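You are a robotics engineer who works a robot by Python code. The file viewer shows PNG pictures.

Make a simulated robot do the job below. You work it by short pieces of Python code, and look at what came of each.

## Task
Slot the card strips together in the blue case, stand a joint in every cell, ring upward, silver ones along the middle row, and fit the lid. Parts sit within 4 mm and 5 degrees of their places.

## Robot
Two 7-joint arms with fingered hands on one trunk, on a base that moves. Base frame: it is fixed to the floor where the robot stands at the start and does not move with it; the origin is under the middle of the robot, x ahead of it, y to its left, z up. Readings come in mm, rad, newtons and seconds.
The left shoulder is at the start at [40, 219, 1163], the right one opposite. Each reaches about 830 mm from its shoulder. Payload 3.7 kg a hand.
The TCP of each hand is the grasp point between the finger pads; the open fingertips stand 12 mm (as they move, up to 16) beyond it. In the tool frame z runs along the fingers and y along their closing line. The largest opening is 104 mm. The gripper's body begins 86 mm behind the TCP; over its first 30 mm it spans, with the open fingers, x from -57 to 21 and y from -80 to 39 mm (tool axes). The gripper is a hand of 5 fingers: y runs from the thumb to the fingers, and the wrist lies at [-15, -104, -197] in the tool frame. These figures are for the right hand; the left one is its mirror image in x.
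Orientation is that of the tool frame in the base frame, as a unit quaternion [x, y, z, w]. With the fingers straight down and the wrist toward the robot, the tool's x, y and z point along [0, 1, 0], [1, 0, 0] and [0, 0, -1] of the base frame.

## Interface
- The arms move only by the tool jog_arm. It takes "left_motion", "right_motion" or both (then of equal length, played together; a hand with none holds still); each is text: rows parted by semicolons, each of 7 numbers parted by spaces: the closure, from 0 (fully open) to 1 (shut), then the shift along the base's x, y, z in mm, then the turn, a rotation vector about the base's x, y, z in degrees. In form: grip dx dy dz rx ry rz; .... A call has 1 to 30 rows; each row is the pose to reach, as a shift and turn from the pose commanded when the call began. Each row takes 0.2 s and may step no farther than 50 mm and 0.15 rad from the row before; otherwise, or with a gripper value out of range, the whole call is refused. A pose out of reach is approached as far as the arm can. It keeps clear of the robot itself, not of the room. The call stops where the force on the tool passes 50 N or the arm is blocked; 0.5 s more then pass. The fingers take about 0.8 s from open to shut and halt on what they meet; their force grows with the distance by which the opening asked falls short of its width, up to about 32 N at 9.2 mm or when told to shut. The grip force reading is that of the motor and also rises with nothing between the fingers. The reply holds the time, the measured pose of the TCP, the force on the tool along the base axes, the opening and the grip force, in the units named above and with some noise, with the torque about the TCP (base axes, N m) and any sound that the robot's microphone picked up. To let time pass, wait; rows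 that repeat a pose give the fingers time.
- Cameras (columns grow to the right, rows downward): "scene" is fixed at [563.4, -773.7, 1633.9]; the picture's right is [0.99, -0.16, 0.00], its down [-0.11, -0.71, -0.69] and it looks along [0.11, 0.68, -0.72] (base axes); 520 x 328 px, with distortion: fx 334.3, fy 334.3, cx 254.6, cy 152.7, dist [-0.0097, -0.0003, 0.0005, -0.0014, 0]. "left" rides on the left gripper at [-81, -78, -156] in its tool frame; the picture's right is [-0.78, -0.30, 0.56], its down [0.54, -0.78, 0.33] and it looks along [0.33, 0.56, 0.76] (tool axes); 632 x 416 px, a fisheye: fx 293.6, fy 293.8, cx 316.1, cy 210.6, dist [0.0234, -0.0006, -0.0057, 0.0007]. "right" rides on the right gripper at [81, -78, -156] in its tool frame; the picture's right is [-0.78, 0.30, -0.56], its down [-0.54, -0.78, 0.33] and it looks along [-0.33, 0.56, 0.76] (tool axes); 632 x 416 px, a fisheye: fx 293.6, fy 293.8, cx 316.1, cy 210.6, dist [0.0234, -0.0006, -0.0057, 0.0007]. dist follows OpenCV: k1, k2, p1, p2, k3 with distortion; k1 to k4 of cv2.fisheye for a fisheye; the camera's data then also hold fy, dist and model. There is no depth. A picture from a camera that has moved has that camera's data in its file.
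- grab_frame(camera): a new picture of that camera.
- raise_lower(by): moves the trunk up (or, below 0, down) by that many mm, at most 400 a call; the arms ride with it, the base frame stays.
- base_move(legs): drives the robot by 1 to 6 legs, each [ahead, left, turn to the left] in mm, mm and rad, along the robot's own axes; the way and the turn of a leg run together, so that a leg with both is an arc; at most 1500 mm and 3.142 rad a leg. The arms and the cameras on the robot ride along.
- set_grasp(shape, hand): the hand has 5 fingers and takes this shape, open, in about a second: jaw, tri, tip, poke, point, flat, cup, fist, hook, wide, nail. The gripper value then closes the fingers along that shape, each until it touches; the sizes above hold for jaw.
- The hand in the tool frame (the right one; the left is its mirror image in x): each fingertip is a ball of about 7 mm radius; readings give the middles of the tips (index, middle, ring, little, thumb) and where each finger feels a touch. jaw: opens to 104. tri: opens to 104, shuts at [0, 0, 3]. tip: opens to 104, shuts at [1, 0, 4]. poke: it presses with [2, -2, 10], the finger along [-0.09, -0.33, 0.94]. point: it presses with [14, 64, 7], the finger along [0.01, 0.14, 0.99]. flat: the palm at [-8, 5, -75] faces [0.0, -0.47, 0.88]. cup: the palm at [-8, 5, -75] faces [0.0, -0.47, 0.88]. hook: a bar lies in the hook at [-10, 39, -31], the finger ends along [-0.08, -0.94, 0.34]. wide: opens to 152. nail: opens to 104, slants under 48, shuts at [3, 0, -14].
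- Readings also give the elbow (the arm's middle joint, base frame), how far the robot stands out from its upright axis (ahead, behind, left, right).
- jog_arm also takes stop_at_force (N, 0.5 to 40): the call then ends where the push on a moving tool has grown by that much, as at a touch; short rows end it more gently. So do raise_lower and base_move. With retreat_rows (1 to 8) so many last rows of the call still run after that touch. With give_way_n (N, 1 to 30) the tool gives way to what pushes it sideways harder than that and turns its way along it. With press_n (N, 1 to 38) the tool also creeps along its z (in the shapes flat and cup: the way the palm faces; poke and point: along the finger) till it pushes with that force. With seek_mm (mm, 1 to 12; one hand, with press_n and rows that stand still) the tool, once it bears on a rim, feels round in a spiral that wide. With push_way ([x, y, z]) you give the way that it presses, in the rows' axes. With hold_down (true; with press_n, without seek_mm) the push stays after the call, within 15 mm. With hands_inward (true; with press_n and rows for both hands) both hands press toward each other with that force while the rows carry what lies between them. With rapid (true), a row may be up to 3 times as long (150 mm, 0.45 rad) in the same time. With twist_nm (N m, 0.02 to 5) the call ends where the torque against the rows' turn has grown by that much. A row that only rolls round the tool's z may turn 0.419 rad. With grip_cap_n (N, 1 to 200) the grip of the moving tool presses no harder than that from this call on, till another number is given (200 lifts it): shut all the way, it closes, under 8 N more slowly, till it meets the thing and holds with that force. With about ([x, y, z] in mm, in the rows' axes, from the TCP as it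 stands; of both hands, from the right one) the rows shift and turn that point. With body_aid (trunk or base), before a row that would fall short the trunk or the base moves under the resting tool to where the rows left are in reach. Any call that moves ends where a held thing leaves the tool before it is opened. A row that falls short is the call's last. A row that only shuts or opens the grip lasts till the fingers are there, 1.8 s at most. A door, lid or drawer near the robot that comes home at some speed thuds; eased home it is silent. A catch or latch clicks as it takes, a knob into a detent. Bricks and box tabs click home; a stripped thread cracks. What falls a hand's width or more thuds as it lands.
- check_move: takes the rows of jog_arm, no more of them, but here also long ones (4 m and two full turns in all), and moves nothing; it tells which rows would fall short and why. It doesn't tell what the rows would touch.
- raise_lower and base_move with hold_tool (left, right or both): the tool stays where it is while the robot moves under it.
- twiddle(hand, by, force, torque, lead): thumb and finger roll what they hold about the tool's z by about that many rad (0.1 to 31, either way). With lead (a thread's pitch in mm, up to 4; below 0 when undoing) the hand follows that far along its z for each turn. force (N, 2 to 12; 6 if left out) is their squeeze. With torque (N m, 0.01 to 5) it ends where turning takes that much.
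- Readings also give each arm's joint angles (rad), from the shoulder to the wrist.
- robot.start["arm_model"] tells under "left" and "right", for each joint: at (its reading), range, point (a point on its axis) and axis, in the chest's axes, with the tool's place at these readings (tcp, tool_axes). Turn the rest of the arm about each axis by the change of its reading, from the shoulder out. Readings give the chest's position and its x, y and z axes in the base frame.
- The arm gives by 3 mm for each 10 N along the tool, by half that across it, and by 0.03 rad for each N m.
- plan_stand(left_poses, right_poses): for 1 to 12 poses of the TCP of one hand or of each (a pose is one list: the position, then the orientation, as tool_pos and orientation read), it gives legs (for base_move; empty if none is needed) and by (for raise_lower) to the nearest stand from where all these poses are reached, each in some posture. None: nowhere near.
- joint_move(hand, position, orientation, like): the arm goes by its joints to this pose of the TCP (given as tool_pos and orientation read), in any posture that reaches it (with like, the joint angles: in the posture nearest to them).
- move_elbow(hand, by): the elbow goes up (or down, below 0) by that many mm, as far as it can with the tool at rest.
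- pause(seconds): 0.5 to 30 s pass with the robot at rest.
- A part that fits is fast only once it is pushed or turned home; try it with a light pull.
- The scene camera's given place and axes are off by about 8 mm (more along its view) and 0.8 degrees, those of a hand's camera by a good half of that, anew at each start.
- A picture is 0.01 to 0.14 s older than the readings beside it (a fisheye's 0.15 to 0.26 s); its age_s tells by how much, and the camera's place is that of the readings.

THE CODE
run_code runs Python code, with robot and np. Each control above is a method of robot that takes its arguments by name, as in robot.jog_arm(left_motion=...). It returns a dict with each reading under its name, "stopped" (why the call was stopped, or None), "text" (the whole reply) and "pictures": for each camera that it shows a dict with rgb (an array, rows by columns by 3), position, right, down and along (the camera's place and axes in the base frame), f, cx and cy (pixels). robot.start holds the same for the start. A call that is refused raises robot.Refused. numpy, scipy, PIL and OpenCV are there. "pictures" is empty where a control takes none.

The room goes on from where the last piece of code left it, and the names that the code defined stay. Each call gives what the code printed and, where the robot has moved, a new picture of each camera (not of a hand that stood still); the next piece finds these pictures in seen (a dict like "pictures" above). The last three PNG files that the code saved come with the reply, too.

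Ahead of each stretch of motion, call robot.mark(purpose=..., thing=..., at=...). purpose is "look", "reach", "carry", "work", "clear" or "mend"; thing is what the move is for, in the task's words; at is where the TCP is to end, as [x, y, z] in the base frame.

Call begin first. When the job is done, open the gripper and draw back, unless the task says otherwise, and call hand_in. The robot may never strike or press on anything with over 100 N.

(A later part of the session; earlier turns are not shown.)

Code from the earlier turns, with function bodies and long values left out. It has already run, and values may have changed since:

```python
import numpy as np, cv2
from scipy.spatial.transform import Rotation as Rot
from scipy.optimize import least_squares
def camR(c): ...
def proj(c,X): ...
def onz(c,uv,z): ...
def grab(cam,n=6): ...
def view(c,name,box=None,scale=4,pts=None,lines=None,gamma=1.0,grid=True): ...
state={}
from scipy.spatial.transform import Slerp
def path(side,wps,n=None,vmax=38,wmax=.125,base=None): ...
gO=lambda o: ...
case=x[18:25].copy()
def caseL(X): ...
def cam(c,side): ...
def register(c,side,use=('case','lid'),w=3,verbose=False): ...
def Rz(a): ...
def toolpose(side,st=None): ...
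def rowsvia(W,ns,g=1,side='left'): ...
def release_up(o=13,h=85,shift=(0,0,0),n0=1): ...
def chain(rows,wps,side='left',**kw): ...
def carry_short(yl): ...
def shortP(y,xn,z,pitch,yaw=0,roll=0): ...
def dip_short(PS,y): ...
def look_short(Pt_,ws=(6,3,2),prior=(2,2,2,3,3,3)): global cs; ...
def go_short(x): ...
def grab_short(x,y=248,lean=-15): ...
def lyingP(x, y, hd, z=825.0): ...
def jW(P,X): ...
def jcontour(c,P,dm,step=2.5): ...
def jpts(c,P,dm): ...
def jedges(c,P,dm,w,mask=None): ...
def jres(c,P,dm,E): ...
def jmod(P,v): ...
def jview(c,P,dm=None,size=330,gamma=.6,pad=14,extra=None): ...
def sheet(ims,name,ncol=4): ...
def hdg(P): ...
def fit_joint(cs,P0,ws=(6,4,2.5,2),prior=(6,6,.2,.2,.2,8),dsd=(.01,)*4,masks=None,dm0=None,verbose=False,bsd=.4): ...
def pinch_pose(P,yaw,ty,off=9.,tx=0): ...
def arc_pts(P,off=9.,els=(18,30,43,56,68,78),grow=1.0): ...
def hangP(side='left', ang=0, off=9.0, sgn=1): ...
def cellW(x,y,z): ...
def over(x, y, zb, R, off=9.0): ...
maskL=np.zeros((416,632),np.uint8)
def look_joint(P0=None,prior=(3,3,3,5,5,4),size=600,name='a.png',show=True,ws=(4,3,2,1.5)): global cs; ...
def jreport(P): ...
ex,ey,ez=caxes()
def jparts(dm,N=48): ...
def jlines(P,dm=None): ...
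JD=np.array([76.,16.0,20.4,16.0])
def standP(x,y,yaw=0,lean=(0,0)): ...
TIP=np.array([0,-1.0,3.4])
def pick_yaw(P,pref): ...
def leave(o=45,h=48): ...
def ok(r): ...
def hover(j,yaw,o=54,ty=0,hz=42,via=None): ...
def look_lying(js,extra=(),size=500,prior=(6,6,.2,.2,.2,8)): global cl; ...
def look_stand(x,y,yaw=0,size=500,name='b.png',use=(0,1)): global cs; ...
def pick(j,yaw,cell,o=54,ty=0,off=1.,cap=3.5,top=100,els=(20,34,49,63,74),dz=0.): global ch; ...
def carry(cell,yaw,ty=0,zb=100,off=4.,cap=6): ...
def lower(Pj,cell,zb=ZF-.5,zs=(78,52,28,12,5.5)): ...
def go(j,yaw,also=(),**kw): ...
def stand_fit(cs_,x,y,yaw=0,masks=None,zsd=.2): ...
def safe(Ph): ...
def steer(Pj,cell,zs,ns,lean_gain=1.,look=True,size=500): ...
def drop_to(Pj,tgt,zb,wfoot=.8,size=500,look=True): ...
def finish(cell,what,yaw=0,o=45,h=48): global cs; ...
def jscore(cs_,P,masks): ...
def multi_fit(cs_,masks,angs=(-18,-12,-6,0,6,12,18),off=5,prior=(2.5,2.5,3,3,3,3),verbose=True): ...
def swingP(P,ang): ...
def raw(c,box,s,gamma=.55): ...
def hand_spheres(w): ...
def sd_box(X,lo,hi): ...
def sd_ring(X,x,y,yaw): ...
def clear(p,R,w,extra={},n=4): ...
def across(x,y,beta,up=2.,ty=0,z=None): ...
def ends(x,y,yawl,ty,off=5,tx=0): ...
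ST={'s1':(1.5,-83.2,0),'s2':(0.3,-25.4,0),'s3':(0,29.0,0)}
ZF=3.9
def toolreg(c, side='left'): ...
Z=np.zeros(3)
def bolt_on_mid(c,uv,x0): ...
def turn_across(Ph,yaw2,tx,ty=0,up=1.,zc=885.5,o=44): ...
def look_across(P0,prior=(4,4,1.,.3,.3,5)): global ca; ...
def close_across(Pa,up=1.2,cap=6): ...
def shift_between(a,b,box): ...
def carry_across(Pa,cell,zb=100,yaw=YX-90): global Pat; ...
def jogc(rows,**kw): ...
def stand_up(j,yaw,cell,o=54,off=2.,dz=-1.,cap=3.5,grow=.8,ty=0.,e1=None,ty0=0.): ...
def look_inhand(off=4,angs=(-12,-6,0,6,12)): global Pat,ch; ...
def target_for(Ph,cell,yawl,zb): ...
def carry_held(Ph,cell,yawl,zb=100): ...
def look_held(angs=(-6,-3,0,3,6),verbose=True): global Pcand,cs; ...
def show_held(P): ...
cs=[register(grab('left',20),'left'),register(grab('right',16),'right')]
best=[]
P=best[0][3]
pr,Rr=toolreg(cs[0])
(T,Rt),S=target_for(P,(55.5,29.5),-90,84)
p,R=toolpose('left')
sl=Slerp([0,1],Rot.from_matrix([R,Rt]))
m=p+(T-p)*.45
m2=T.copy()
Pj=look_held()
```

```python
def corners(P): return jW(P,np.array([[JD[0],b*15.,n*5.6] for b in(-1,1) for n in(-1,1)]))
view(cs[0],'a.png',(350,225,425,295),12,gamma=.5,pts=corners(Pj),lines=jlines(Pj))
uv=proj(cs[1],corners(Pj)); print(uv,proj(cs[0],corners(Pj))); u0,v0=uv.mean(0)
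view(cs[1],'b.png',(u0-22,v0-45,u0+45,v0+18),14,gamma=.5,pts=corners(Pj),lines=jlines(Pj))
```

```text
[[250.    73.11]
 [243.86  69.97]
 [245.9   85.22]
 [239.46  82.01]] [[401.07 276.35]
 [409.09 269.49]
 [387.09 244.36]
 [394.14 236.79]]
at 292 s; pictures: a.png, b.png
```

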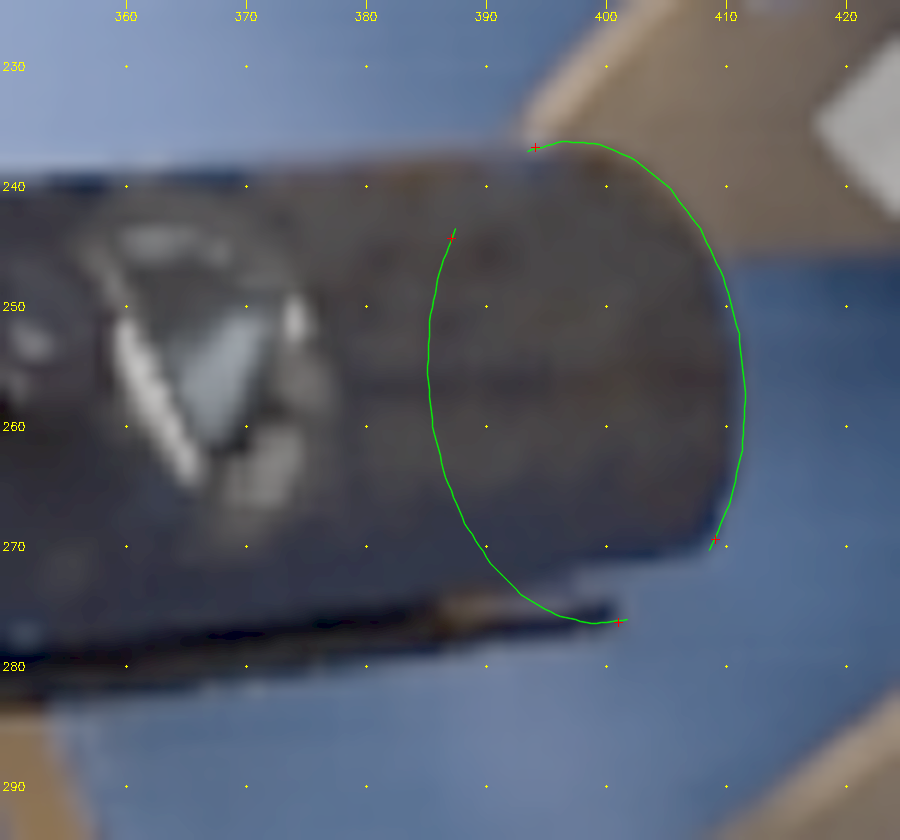

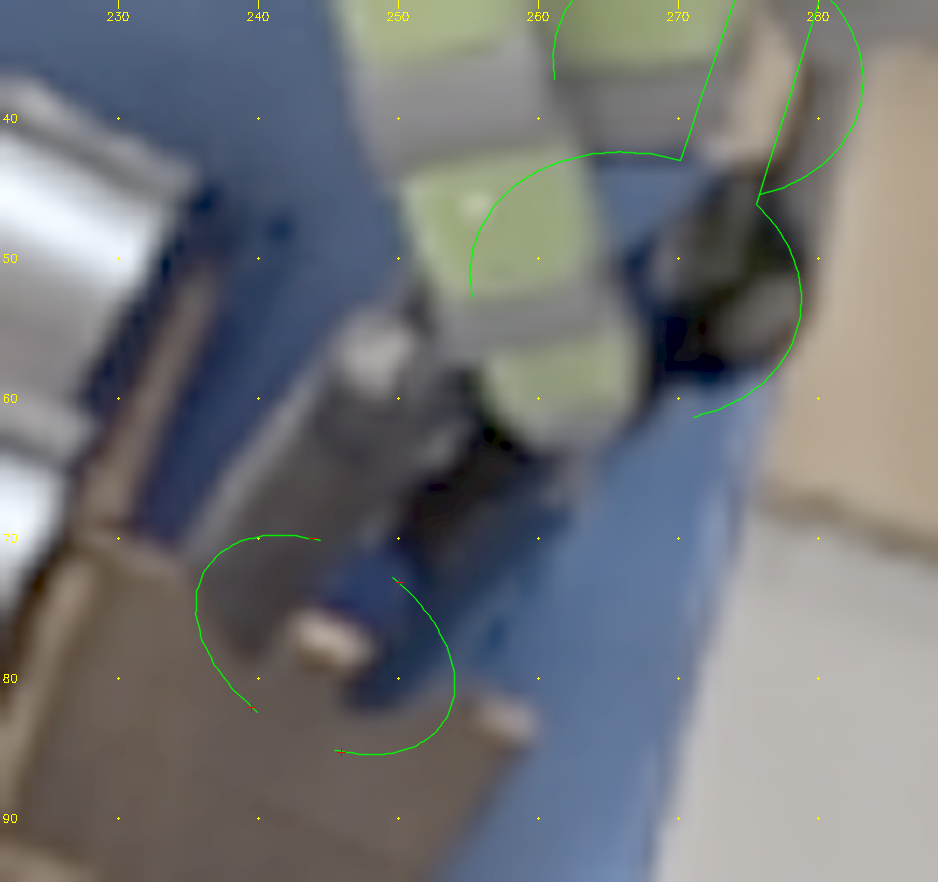

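```python
def fit_pts(P0,obs,prior=(3,3,3,3,3,2),edges=True):
    # obs: (camera index, model point, pixel)
    v=np.zeros(6)
    for it in range(2):
        E=jedges(cs[0],jmod(P0,v),JD,2,maskL) if edges else []
        def f(v):
            P=jmod(P0,v); r=[(proj(cs[i],jW(P,np.array([m],float)))[0]-uv)/.5 for i,m,uv in obs]+[v/np.array(prior)]
            if E: e=jres(cs[0],P,JD,E)-.3; r.append(e/np.sqrt(1+e**2)/2.5)
            return np.concatenate(r)
        s=least_squares(f,v); v=s.x
    print('v',v,'res',s.fun[:2*len(obs)].round(1)); return jmod(P0,v)
K=lambda b,n:(JD[0],b*15.,n*5.6)
Pj2=fit_pts(Pj,[(0,K(-1,-1),(401,276.3)),(0,K(-1,1),(408.3,270.7)),(1,K(1,-1),(246,82.5)),(1,K(1,1),(239.6,79.3))]); jreport(Pj2)
c0=cam(grab('left',4),'left'); print('left reg',cs[0]['position']-c0['position'],np.degrees(Rot.from_matrix(camR(cs[0]).T@camR(c0)).as_rotvec()))
L=sum([jlines(standP(*v))[::2] for v in ST.values()],[])
view(cs[0],'a.png',(320,70,560,330),5,gamma=.55,lines=L)
```

```text
v [-0.36  1.72  3.09  0.11  1.1  -0.01] res [-0.8  1.4  0.5 -1.2 -0.8  0.5 -0.8  0.3]
ring [ 57.  30. 165.] foot [52.  30.4 89.1] foot lean x,y deg [-3.8  0.3] ring axis deg -90.2
  pinch in joint frame [14.3  3.4  2. ]
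left reg [-0.16  0.75  1.15] [ 0.16 -0.11  0.06]
at 292 s; pictures: a.png
```

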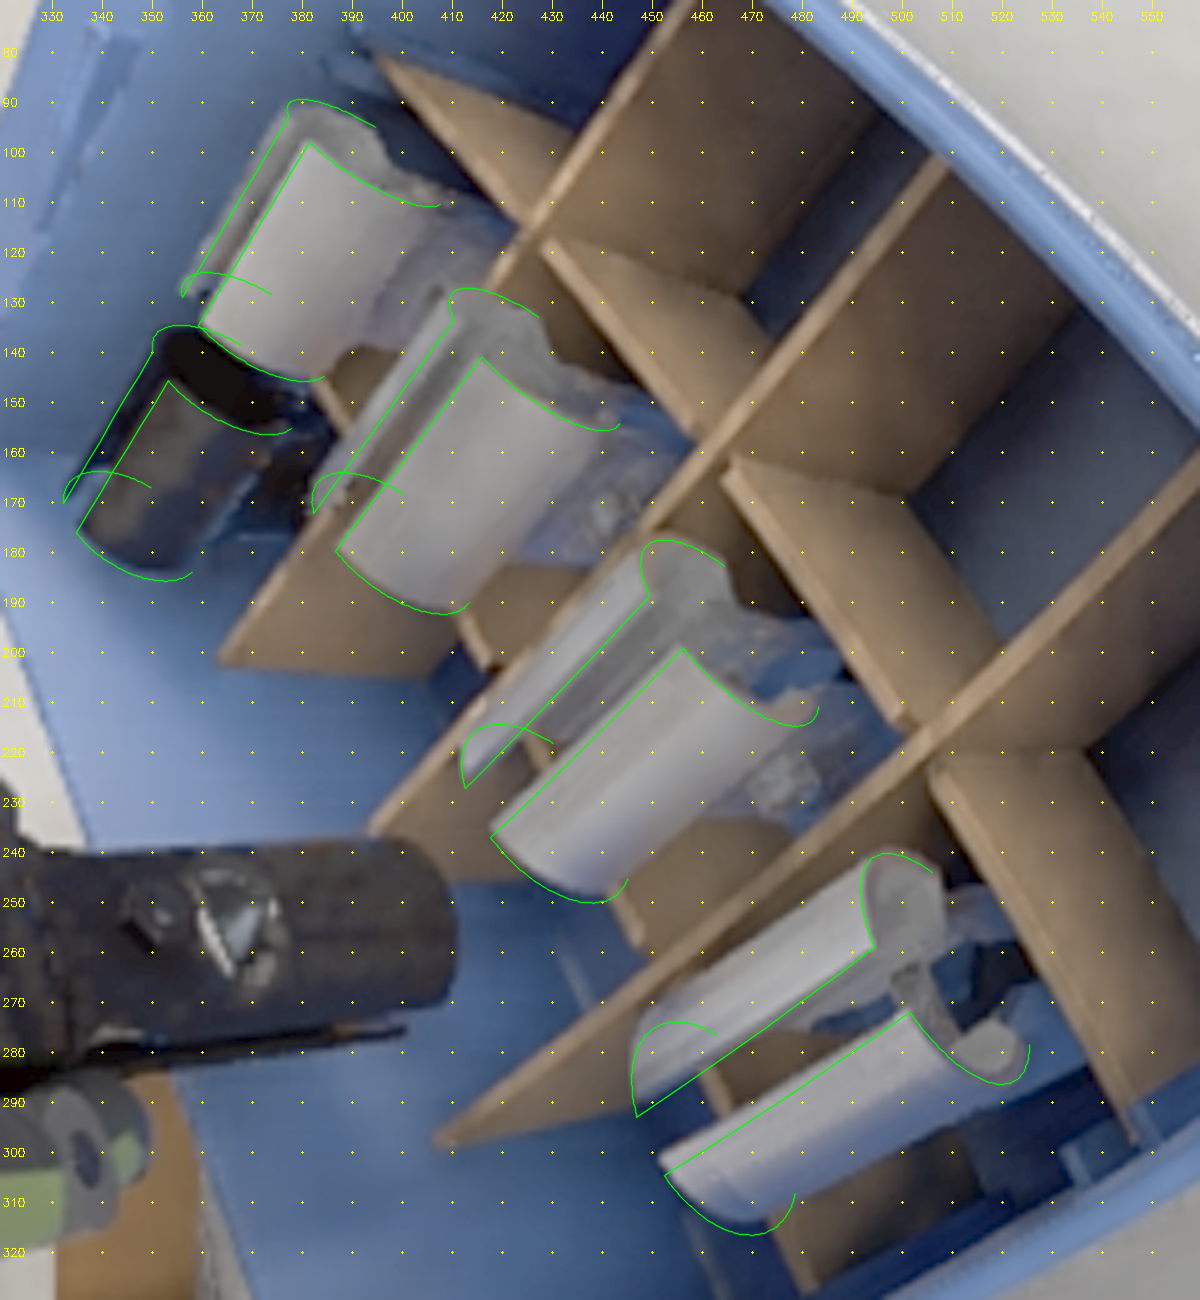

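```python
Pm=(0.65*Pj2[0]+.35*Pj[0],Slerp([0,1],Rot.from_matrix([Pj[1],Pj2[1]]))(.65).as_matrix()); jreport(Pm)
pr,Rr=toolreg(cs[0]); Pat=(Rr.T@(Pm[0]-pr),Rr.T@Pm[1])
def go_down(P,cell,yawl,zs,ns,**kw):
    Ws=[target_for(P,cell,yawl,z)[0] for z in zs]
    print('ball z at the end',caseL(Ws[-1][0]+Ws[-1][1]@TIP).ravel().round(1))
    return jogc(rowsvia(Ws,ns),settle=.4,**kw)
go_down(Pm,(55.5,29.8),-90,[74,45,22,11,8],[2,1,1,1,1])
cs=[register(grab('left',20),'left'),register(grab('right',16),'right')]
pr,Rr=toolreg(cs[0]); P0=(pr+Rr@Pat[0],Rr@Pat[1]); jreport(P0); show_held(P0)
```

```text
ring [ 57.2  29.4 163.9] foot [52.7 29.9 88. ] foot lean x,y deg [-3.4  0.4] ring axis deg -90.2
  pinch in joint frame [13.2  2.8  2.4]
ball z at the end [53.1 27.  70.8]
left p [ 767.85 -113.84  875.98] yaw -102.12 z-axis [0.548, -0.144, -0.824] F [0.1, 0.5, -1.5] M [0.0, 0.05, 0.01] open 33.2 gf 5.8 elbow [536.7, 265.7, 1024.4]
t 293.5 stopped: None {'left_touch': [[-0.1, 18.7, 3.7], None, None, None, [-0.4, -21.3, 2.9]]}
  joints [0.956, 0.735, -1.065, 1.695, 1.222, -0.806, -0.935]
ring [55.7 30.5 80.7] foot [55.5 29.9  4.7] foot lean x,y deg [-0.1 -0.4] ring axis deg -89.9
  pinch in joint frame [11.9  0.6  1.6]
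at 294 s; pictures: scene, left, a.png
```

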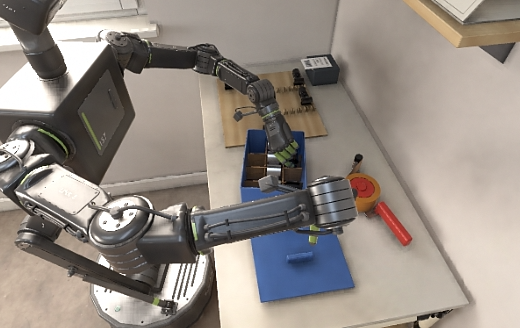

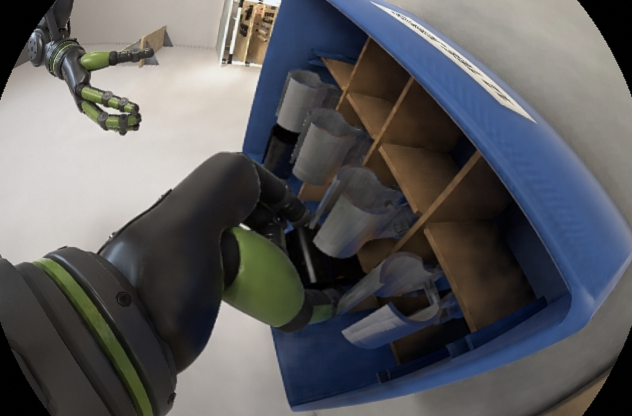

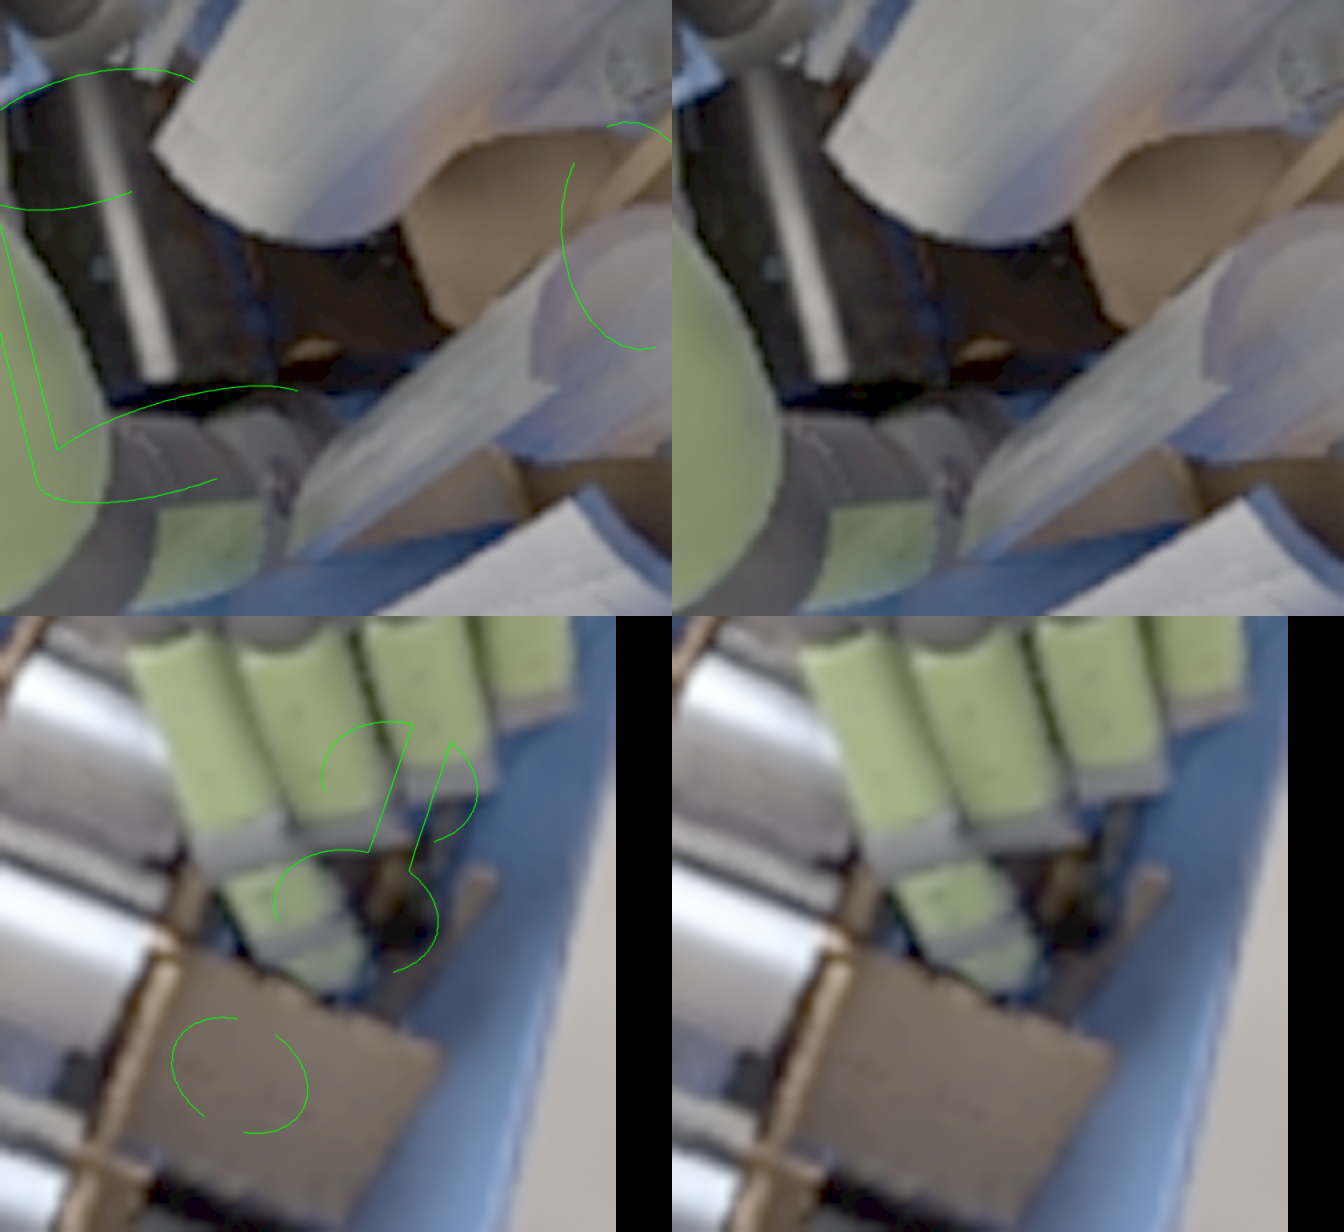

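```python
def set_and_leave(cell,what,dz=0.,o=45,h=52,side=0.):
    p,R=toolpose('left'); robot.mark(purpose='clear',thing=what+' joint',at=[float(a) for a in p+[0,0,h]])
    s=R[:,1]*side; b=np.array([0,0,dz])
    rows=([(1.0,b,Z)] if dz else [])+[(gO(o),b+s,Z),(gO(o),b+s+[0,0,8.],Z),(gO(o),s+[0,0,h*.5],Z),(gO(o+3),s+[0,0,float(h)],Z)]
    jogc(rows,settle=.5)
def check_stand(v,name='a.png'):
    global cs
    cs=[register(grab('left',20),'left'),register(grab('right',16),'right')]
    P=standP(*v); ims=[]
    for c in cs:
        uv=proj(c,P[0]+[0,0,6])[0]; h=48 if c is cs[0] else 30; bx=[int(max(0,uv[0]-h)),int(max(0,uv[1]-h))]; bx+=[bx[0]+2*h,bx[1]+2*h]; s=600/(2*h)
        a=view(c,'t.png',bx,s,gamma=.5,lines=jlines(P)[::2],grid=True); ims.append(np.pad(a,((0,600-a.shape[0]),(0,600-a.shape[1]),(0,0))))
    import os; os.remove('t.png'); sheet(ims,name,2)
set_and_leave((55.5,29.8),'black',dz=-1.8,h=62)
check_stand((55.5,30,90))
```

```text
left p [ 765.98 -115.98  940.53] yaw -102.21 z-axis [0.548, -0.146, -0.823] F [-0.2, -0.3, -0.4] M [0.04, -0.01, -0.03] open 48.0 gf 0.0 elbow [549.4, 264.0, 1048.1]
t 295.9 stopped: None {}
  joints [1.072, 0.75, -1.04, 1.751, 1.274, -0.916, -0.869]
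at 296 s; pictures: scene, left, a.png
```

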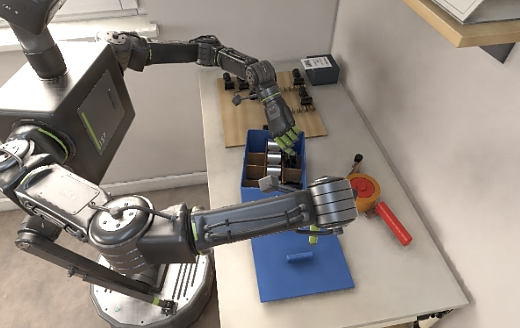

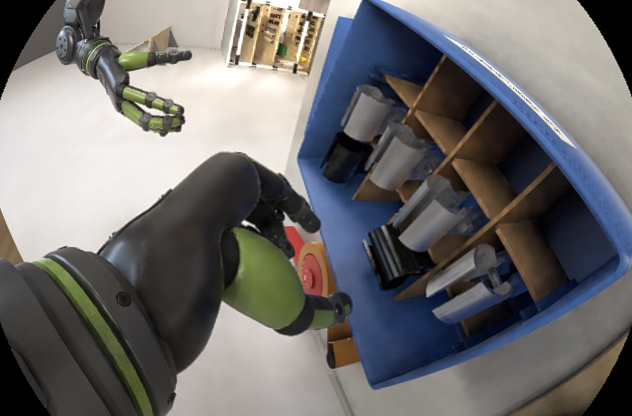

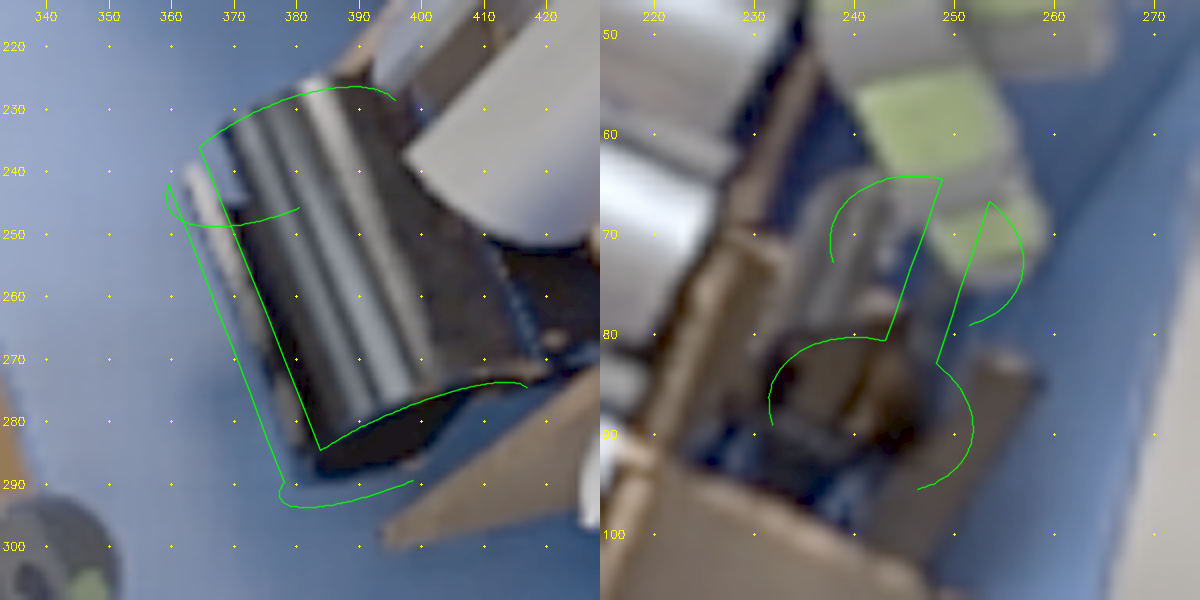

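```python
zt=case[2]+ZF+76+15.4
view(cs[0],'a.png',(350,215,430,300),11,gamma=.5); view(cs[1],'b.png',(218,52,268,102),16,gamma=.5)
print(caseL(onz(cs[0],[(368.5,232.5),(362.5,239),(386,282)],zt)))
print(caseL(onz(cs[1],[(238.5,79),(244,63)],zt)))
for i,m in((0,maskL),(1,None)): print(stand_fit([cs[i]],51,29,90,masks=[m])[1:])
```

```text
[[45.22 10.52 95.3 ]
 [54.83  9.93 95.3 ]
 [48.1  49.98 95.3 ]]
[[43.95  8.68 95.3 ]
 [43.32 48.58 95.3 ]]
(array([50.2, 30.2, 79.9]), np.float64(87.7))
(array([49.7, 29.5, 79.9]), np.float64(89.0))
at 296 s; pictures: a.png, b.png
```

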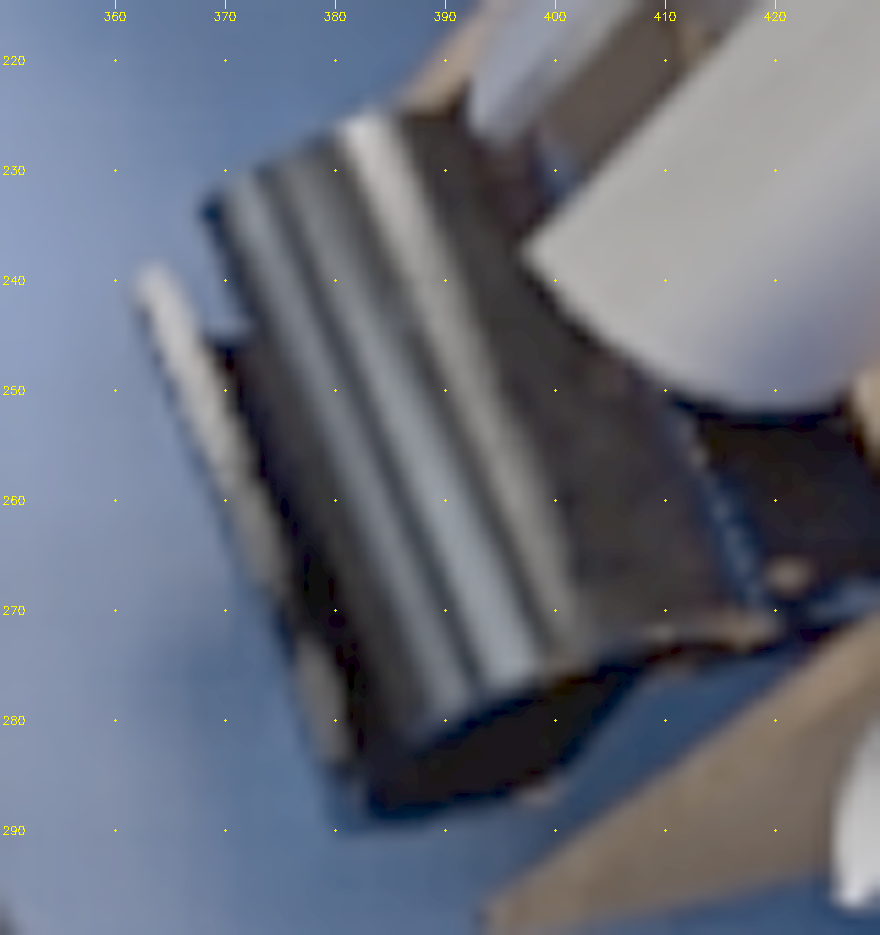

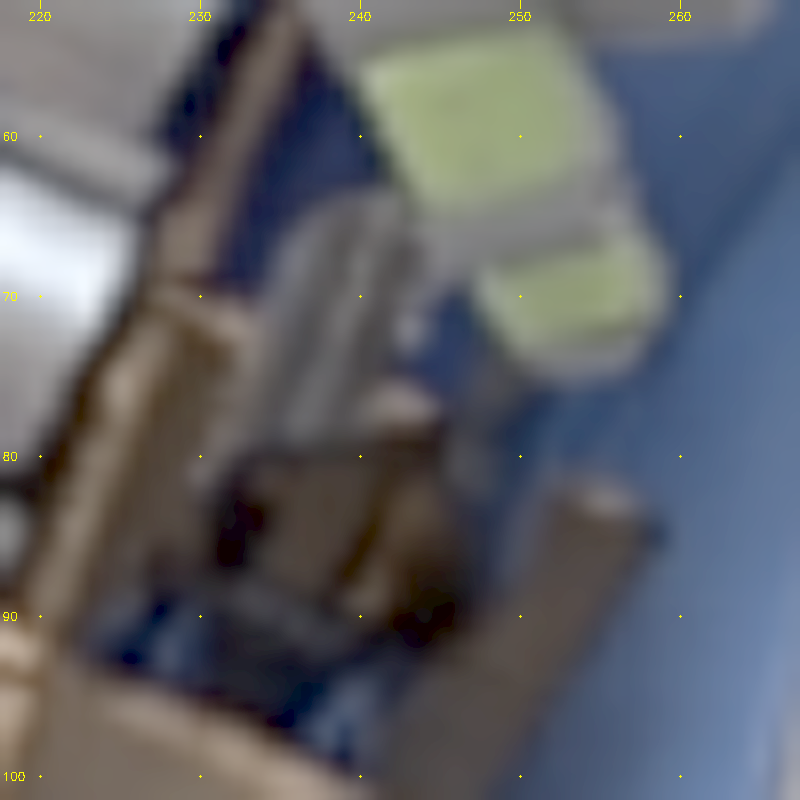

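```python
import inspect
names=['grab','cam','view','raw','rect','caseX','caseL','cellW','Rtool','toolpose','path','rowsvia','rel','jog','jogc','chk','carry_to','intool','fromtool','gO','grip','state','log','pinch_pose','go','pick','stand_up','look_inhand','carry','carry_held','target_for','look_held','show_held','go_down','steer','drop_to','set_and_leave','finish','check_stand','clear','ends','stand_fit','jlines','jview','standP','hangP','lyingP','fit_joint']
names=['pinch_pose','go','pick','stand_up','look_inhand','carry','carry_held','target_for','look_held','show_held','go_down','steer','drop_to','set_and_leave','finish','check_stand','clear','ends','stand_fit','jlines','jview','standP','hangP','lyingP','fit_joint','look_lying','multi_fit','fit_pts','ok','brief']
names=['pinch_pose','go','pick','stand_up','look_inhand','carry','carry_held','target_for','look_held','show_held','go_down','hand_spheres']
check_stand((50,29.8,90),'a.png')
sc=grab('scene',6); view(sc,'b.png',(150,0,520,328),3,grid=False)
view(cs[0],'c.png',None,2,gamma=.6,grid=False)
print(toolpose('left'),state['left_joint angles'])
```

```text
(array([ 765.98, -115.98,  940.53]), array([[ 0.81, -0.21,  0.55],
       [-0.16, -0.98, -0.15],
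       [ 0.57,  0.03, -0.82]])) [1.072, 0.75, -1.04, 1.751, 1.274, -0.916, -0.869]
at 296 s; pictures: a.png, b.png, c.png
```

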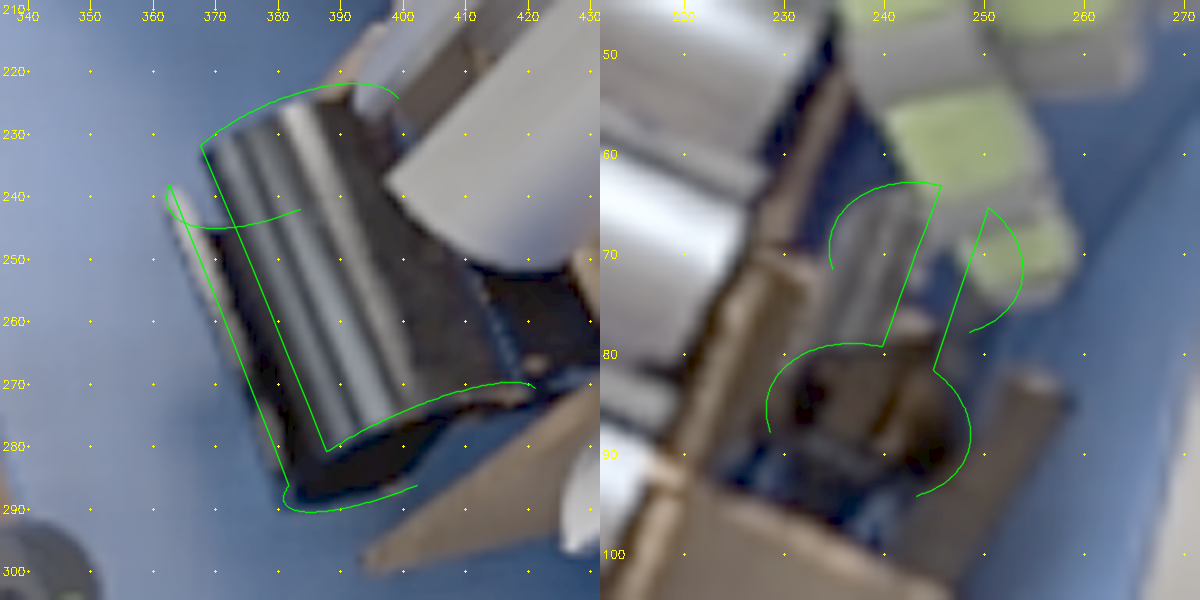

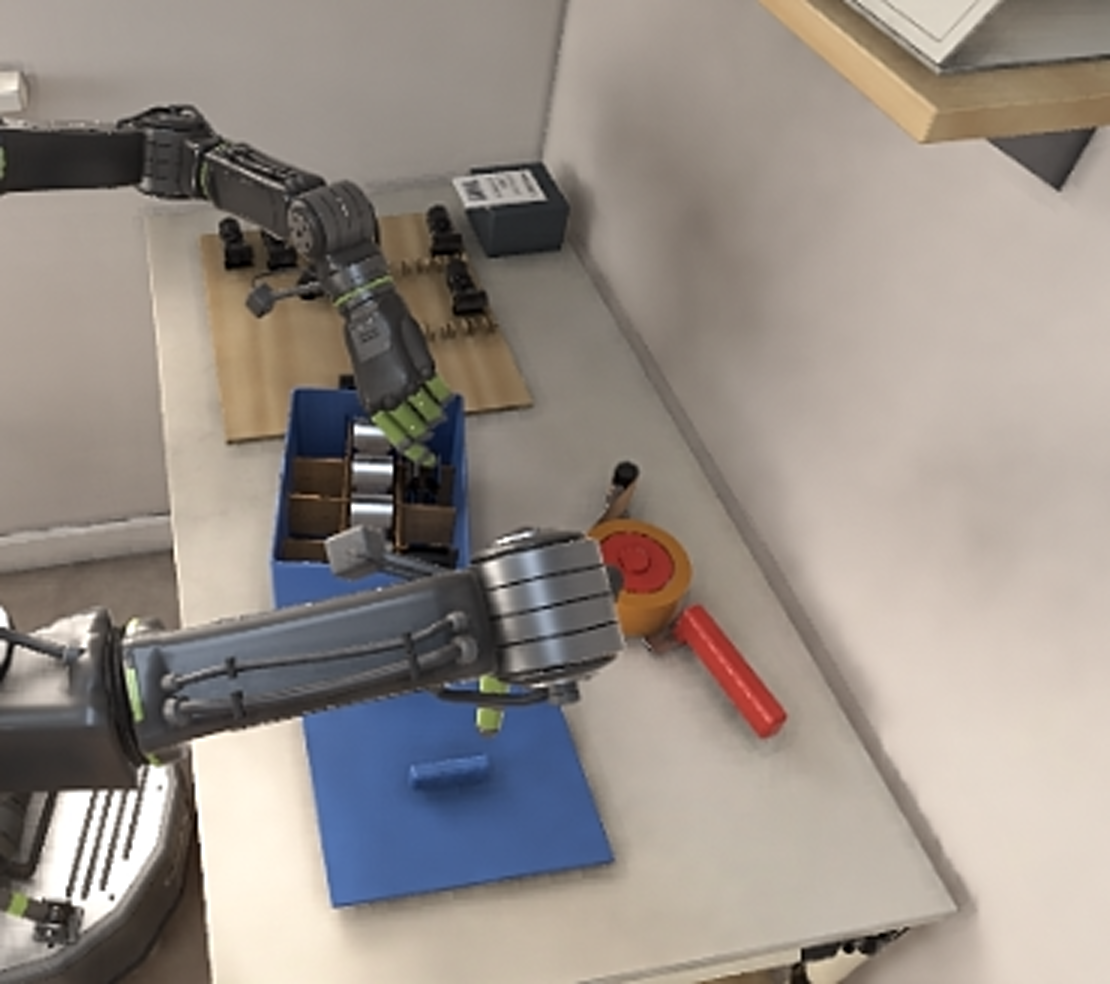

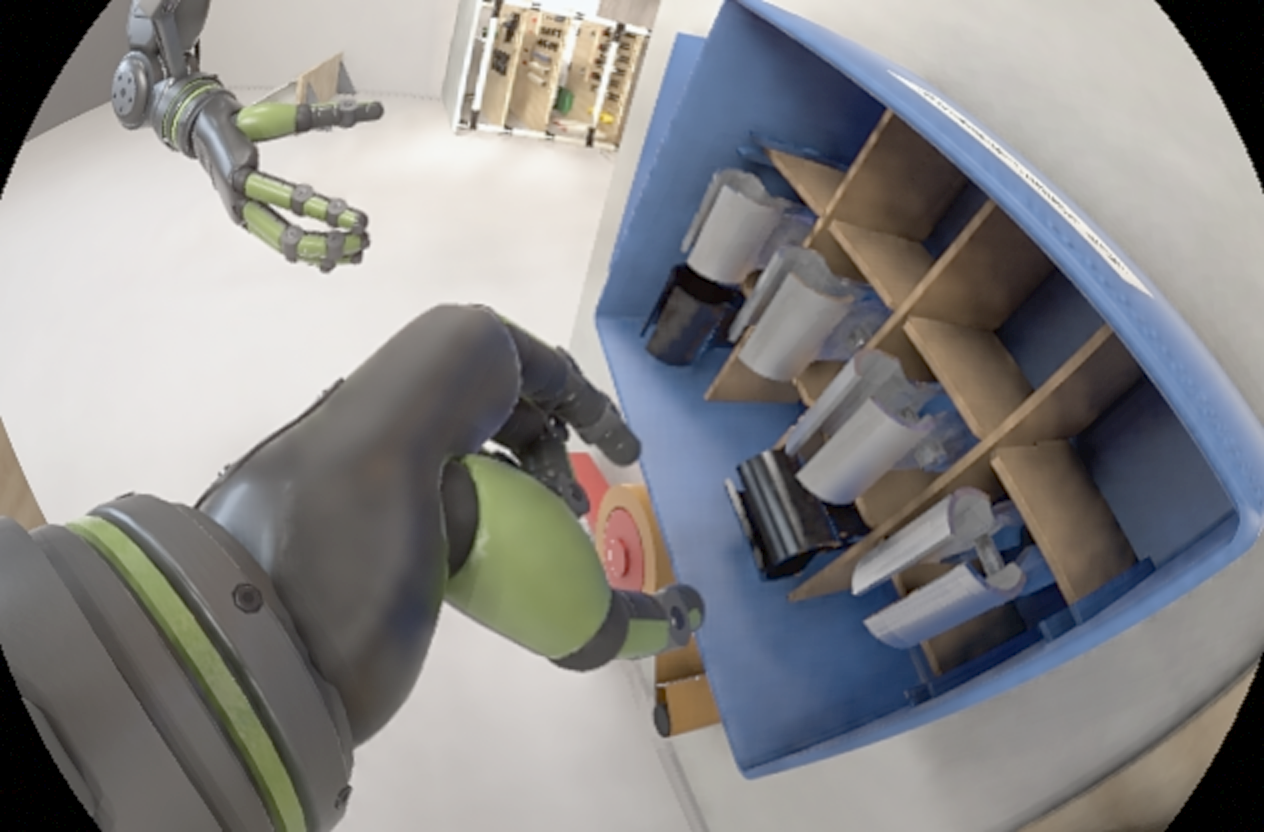

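```python
for c,m in zip(cs,(maskL,None)): print(stand_fit([c],50,29.8,90,masks=[m])[1:])
print(stand_fit(cs,50,29.8,90,masks=[maskL,None])[1:])
for ty in (0,8,15,25):
  for off in (3,5):
    print(ty,off,clear(*ends(49.7,29.8,-90,ty,off),54,n=3),'|',clear(*ends(55.8,29.5,-90,ty,off),47,n=3))
```

```text
(array([49.9, 30.5, 79.9]), np.float64(89.1))
(array([49.6, 29.5, 79.9]), np.float64(89.5))
(array([49.9, 30.5, 79.9]), np.float64(89.2))
0 3 [(7.2, 'wall+x', 'ring1'), (12.6, 'short0', 'index0'), (13.5, 'short54', 'thumb0')] | [(5.2, 'wall+x', 'ring1'), (12.6, 'short0', 'index0'), (12.6, 'short54', 'thumb0')]
0 5 [(9.0, 'wall+x', 'ring1'), (14.6, 'short0', 'index0'), (15.4, 'short54', 'thumb0')] | [(7.2, 'wall+x', 'ring1'), (14.5, 'short54', 'thumb0'), (14.6, 'short0', 'index0')]
8 3 [(12.6, 'short0', 'index0'), (13.5, 'short54', 'thumb0'), (13.5, 'wall+x', 'ring1')] | [(10.3, 'wall+x', 'ring1'), (12.6, 'short0', 'index0'), (12.6, 'short54', 'thumb0')]
8 5 [(14.6, 'short0', 'index0'), (15.1, 'wall+x', 'ring1'), (15.4, 'short54', 'thumb0')] | [(12.1, 'wall+x', 'ring1'), (14.5, 'short54', 'thumb0'), (14.6, 'short0', 'index0')]
15 3 [(12.6, 'short0', 'index0'), (13.5, 'short54', 'thumb0'), (16.1, 's2', 'index1')] | [(12.6, 'short0', 'index0'), (12.6, 'short54', 'thumb0'), (15.1, 'wall+x', 'ring1')]
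15 5 [(14.6, 'short0', 'index0'), (15.4, 'short54', 'thumb0'), (17.0, 's2', 'index1')] | [(14.5, 'short54', 'thumb0'), (14.6, 'short0', 'index0'), (16.7, 'wall+x', 'ring1')]
25 3 [(11.8, 's2', 'index1'), (12.6, 'short0', 'index0'), (13.5, 'short54', 'thumb0')] | [(12.5, 'short54', 'thumb0'), (12.6, 'short0', 'index0'), (16.8, 's2', 'index1')]
25 5 [(13.0, 's2', 'index1'), (14.6, 'short0', 'index0'), (15.4, 'short54', 'thumb0')] | [(14.5, 'short54', 'thumb0'), (14.6, 'short0', 'index0'), (18.0, 's2', 'index1')]
at 296 s; pictures: none, as the robot has not moved
```

```python
T,Rt=ends(49.8,30.1,-90,18,4)
robot.mark(purpose='mend',thing='black joint',at=[float(a) for a in T])
p,R=toolpose('left')
W1=ends(49.8,30.1,-90,20,30); W2=ends(49.8,30.1,-90,18,14)
rows=rowsvia([W1,W2,(T,Rt)],[3,1,2],g=gO(54))
jogc(rows,settle=.4)
cs=[register(grab('left',16),'left'),register(grab('right',12),'right')]
P=standP(49.8,30.1,90)
pr,Rr=toolreg(cs[0]); print('ball mid',caseL(pr+Rr@TIP).round(1))
a=view(cs[0],'a.png',(285,205,415,325),7,gamma=.5,lines=jlines(P)[::2],grid=False)
uv=proj(cs[1],P[0])[0]; view(cs[1],'b.png',(uv[0]-35,uv[1]-40,uv[0]+35,uv[1]+30),10,gamma=.5,lines=jlines(P)[::2],grid=False)
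print(stand_fit(cs,50,29.8,90,masks=[maskL,None])[1:])
```

```text
left p [ 764.74 -112.6   889.41] yaw -103.01 z-axis [0.3, -0.064, -0.952] F [-0.5, 0.6, -0.4] M [0.05, -0.03, -0.03] open 52.6 gf 0.1 elbow [561.5, 229.1, 1045.0]
t 297.6 stopped: None {}
  joints [1.1, 0.634, -1.068, 1.48, 1.484, -1.096, -0.983]
ball mid [[49.6 30.1 82.3]]
(array([49.5, 31.3, 79.9]), np.float64(88.4))
at 298 s; pictures: scene, left, a.png, b.png
```

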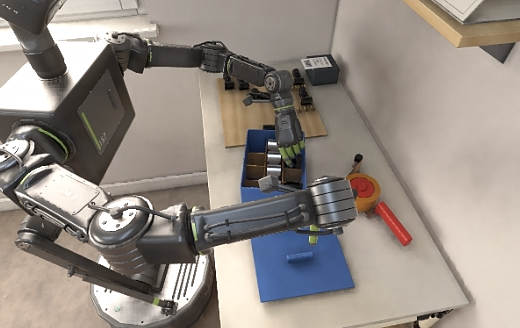

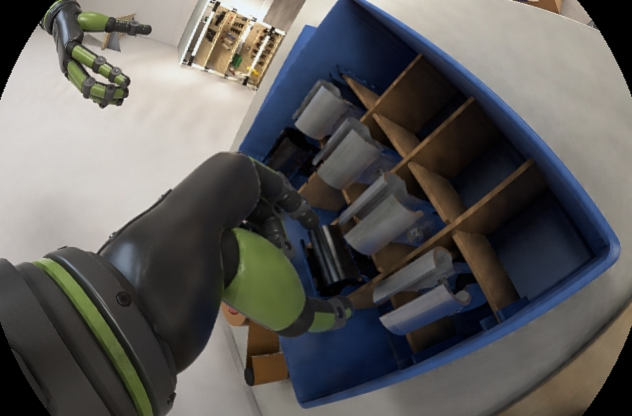

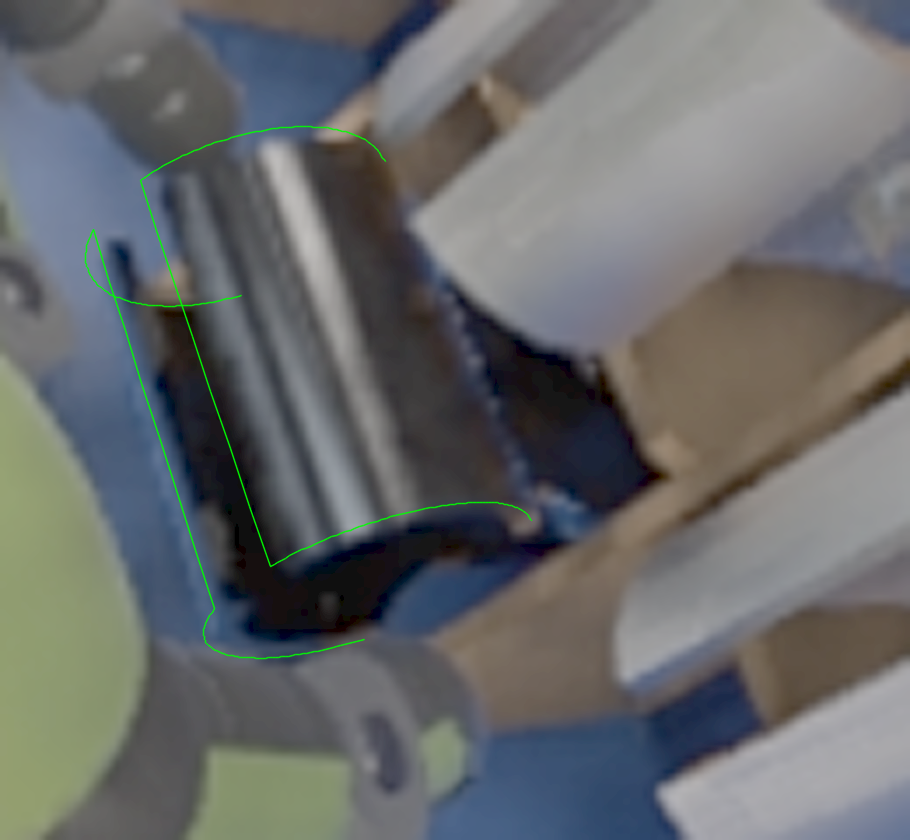

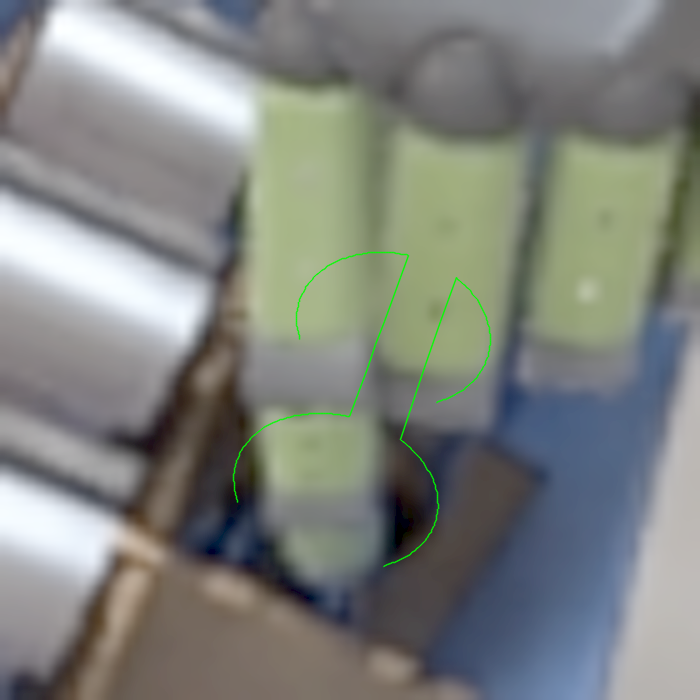

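```python
jogc([(1.0,Z,Z)],grip_cap_n=6,settle=.2)
print(state.get('left_touch'),state['left_opening'])
d=ex*6.5+ey*(-.9)
jogc([(1.0,np.array([0,0,3.5]),Z),(1.0,d*.5+[0,0,3.5],Z),(1.0,d+[0,0,3.5],Z),(1.0,d+[0,0,-.8],Z)],settle=.5)
cs=[register(grab('left',16),'left'),register(grab('right',12),'right')]
P=standP(56,29.4,90)
pr,Rr=toolreg(cs[0]); print('ball mid',caseL(pr+Rr@TIP).round(1))
a=view(cs[0],'a.png',(285,205,415,325),7,gamma=.5,lines=jlines(P),grid=False)
uv=proj(cs[1],P[0])[0]; view(cs[1],'b.png',(uv[0]-35,uv[1]-30,uv[0]+35,uv[1]+40),10,gamma=.5,lines=jlines(P),grid=False)
print(stand_fit(cs,56,29.4,90,masks=[maskL,None])[1:])
```

```text
left p [ 764.77 -112.62  889.35] yaw -102.99 z-axis [0.3, -0.064, -0.952] F [-0.2, -0.1, 0.5] M [-0.02, -0.02, -0.03] open 36.5 gf 5.9 elbow [561.5, 229.1, 1045.0]
t 299.1 stopped: None {'left_mean force': [0.2, 0.08, 0.04], 'left_touch': [[0.3, 20.4, 3.9], None, None, None, [-0.6, -20.0, 3.3]], 'right_mean force': [0.15, -0.06, -0.03]}
  joints [1.1, 0.634, -1.068, 1.48, 1.484, -1.094, -0.983]
[[0.3, 20.4, 3.9], None, None, None, [-0.6, -20.0, 3.3]] 36.5
left p [ 772.42 -114.59  889.97] yaw -102.93 z-axis [0.301, -0.063, -0.952] F [-0.9, 0.3, -1.1] M [0.02, 0.02, 0.0] open 35.4 gf 5.6 elbow [564.0, 218.9, 1046.4]
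t 300.3 stopped: None {'left_touch': [[-0.7, 19.0, 4.5], None, None, None, [-0.1, -21.5, 3.2]]}
  joints [1.107, 0.614, -1.065, 1.443, 1.487, -1.1, -1.0]
ball mid [[57.1 29.  82.8]]
(array([54.3, 31.3, 79.9]), np.float64(92.3))
at 300 s; pictures: scene, left, a.png, b.png
```

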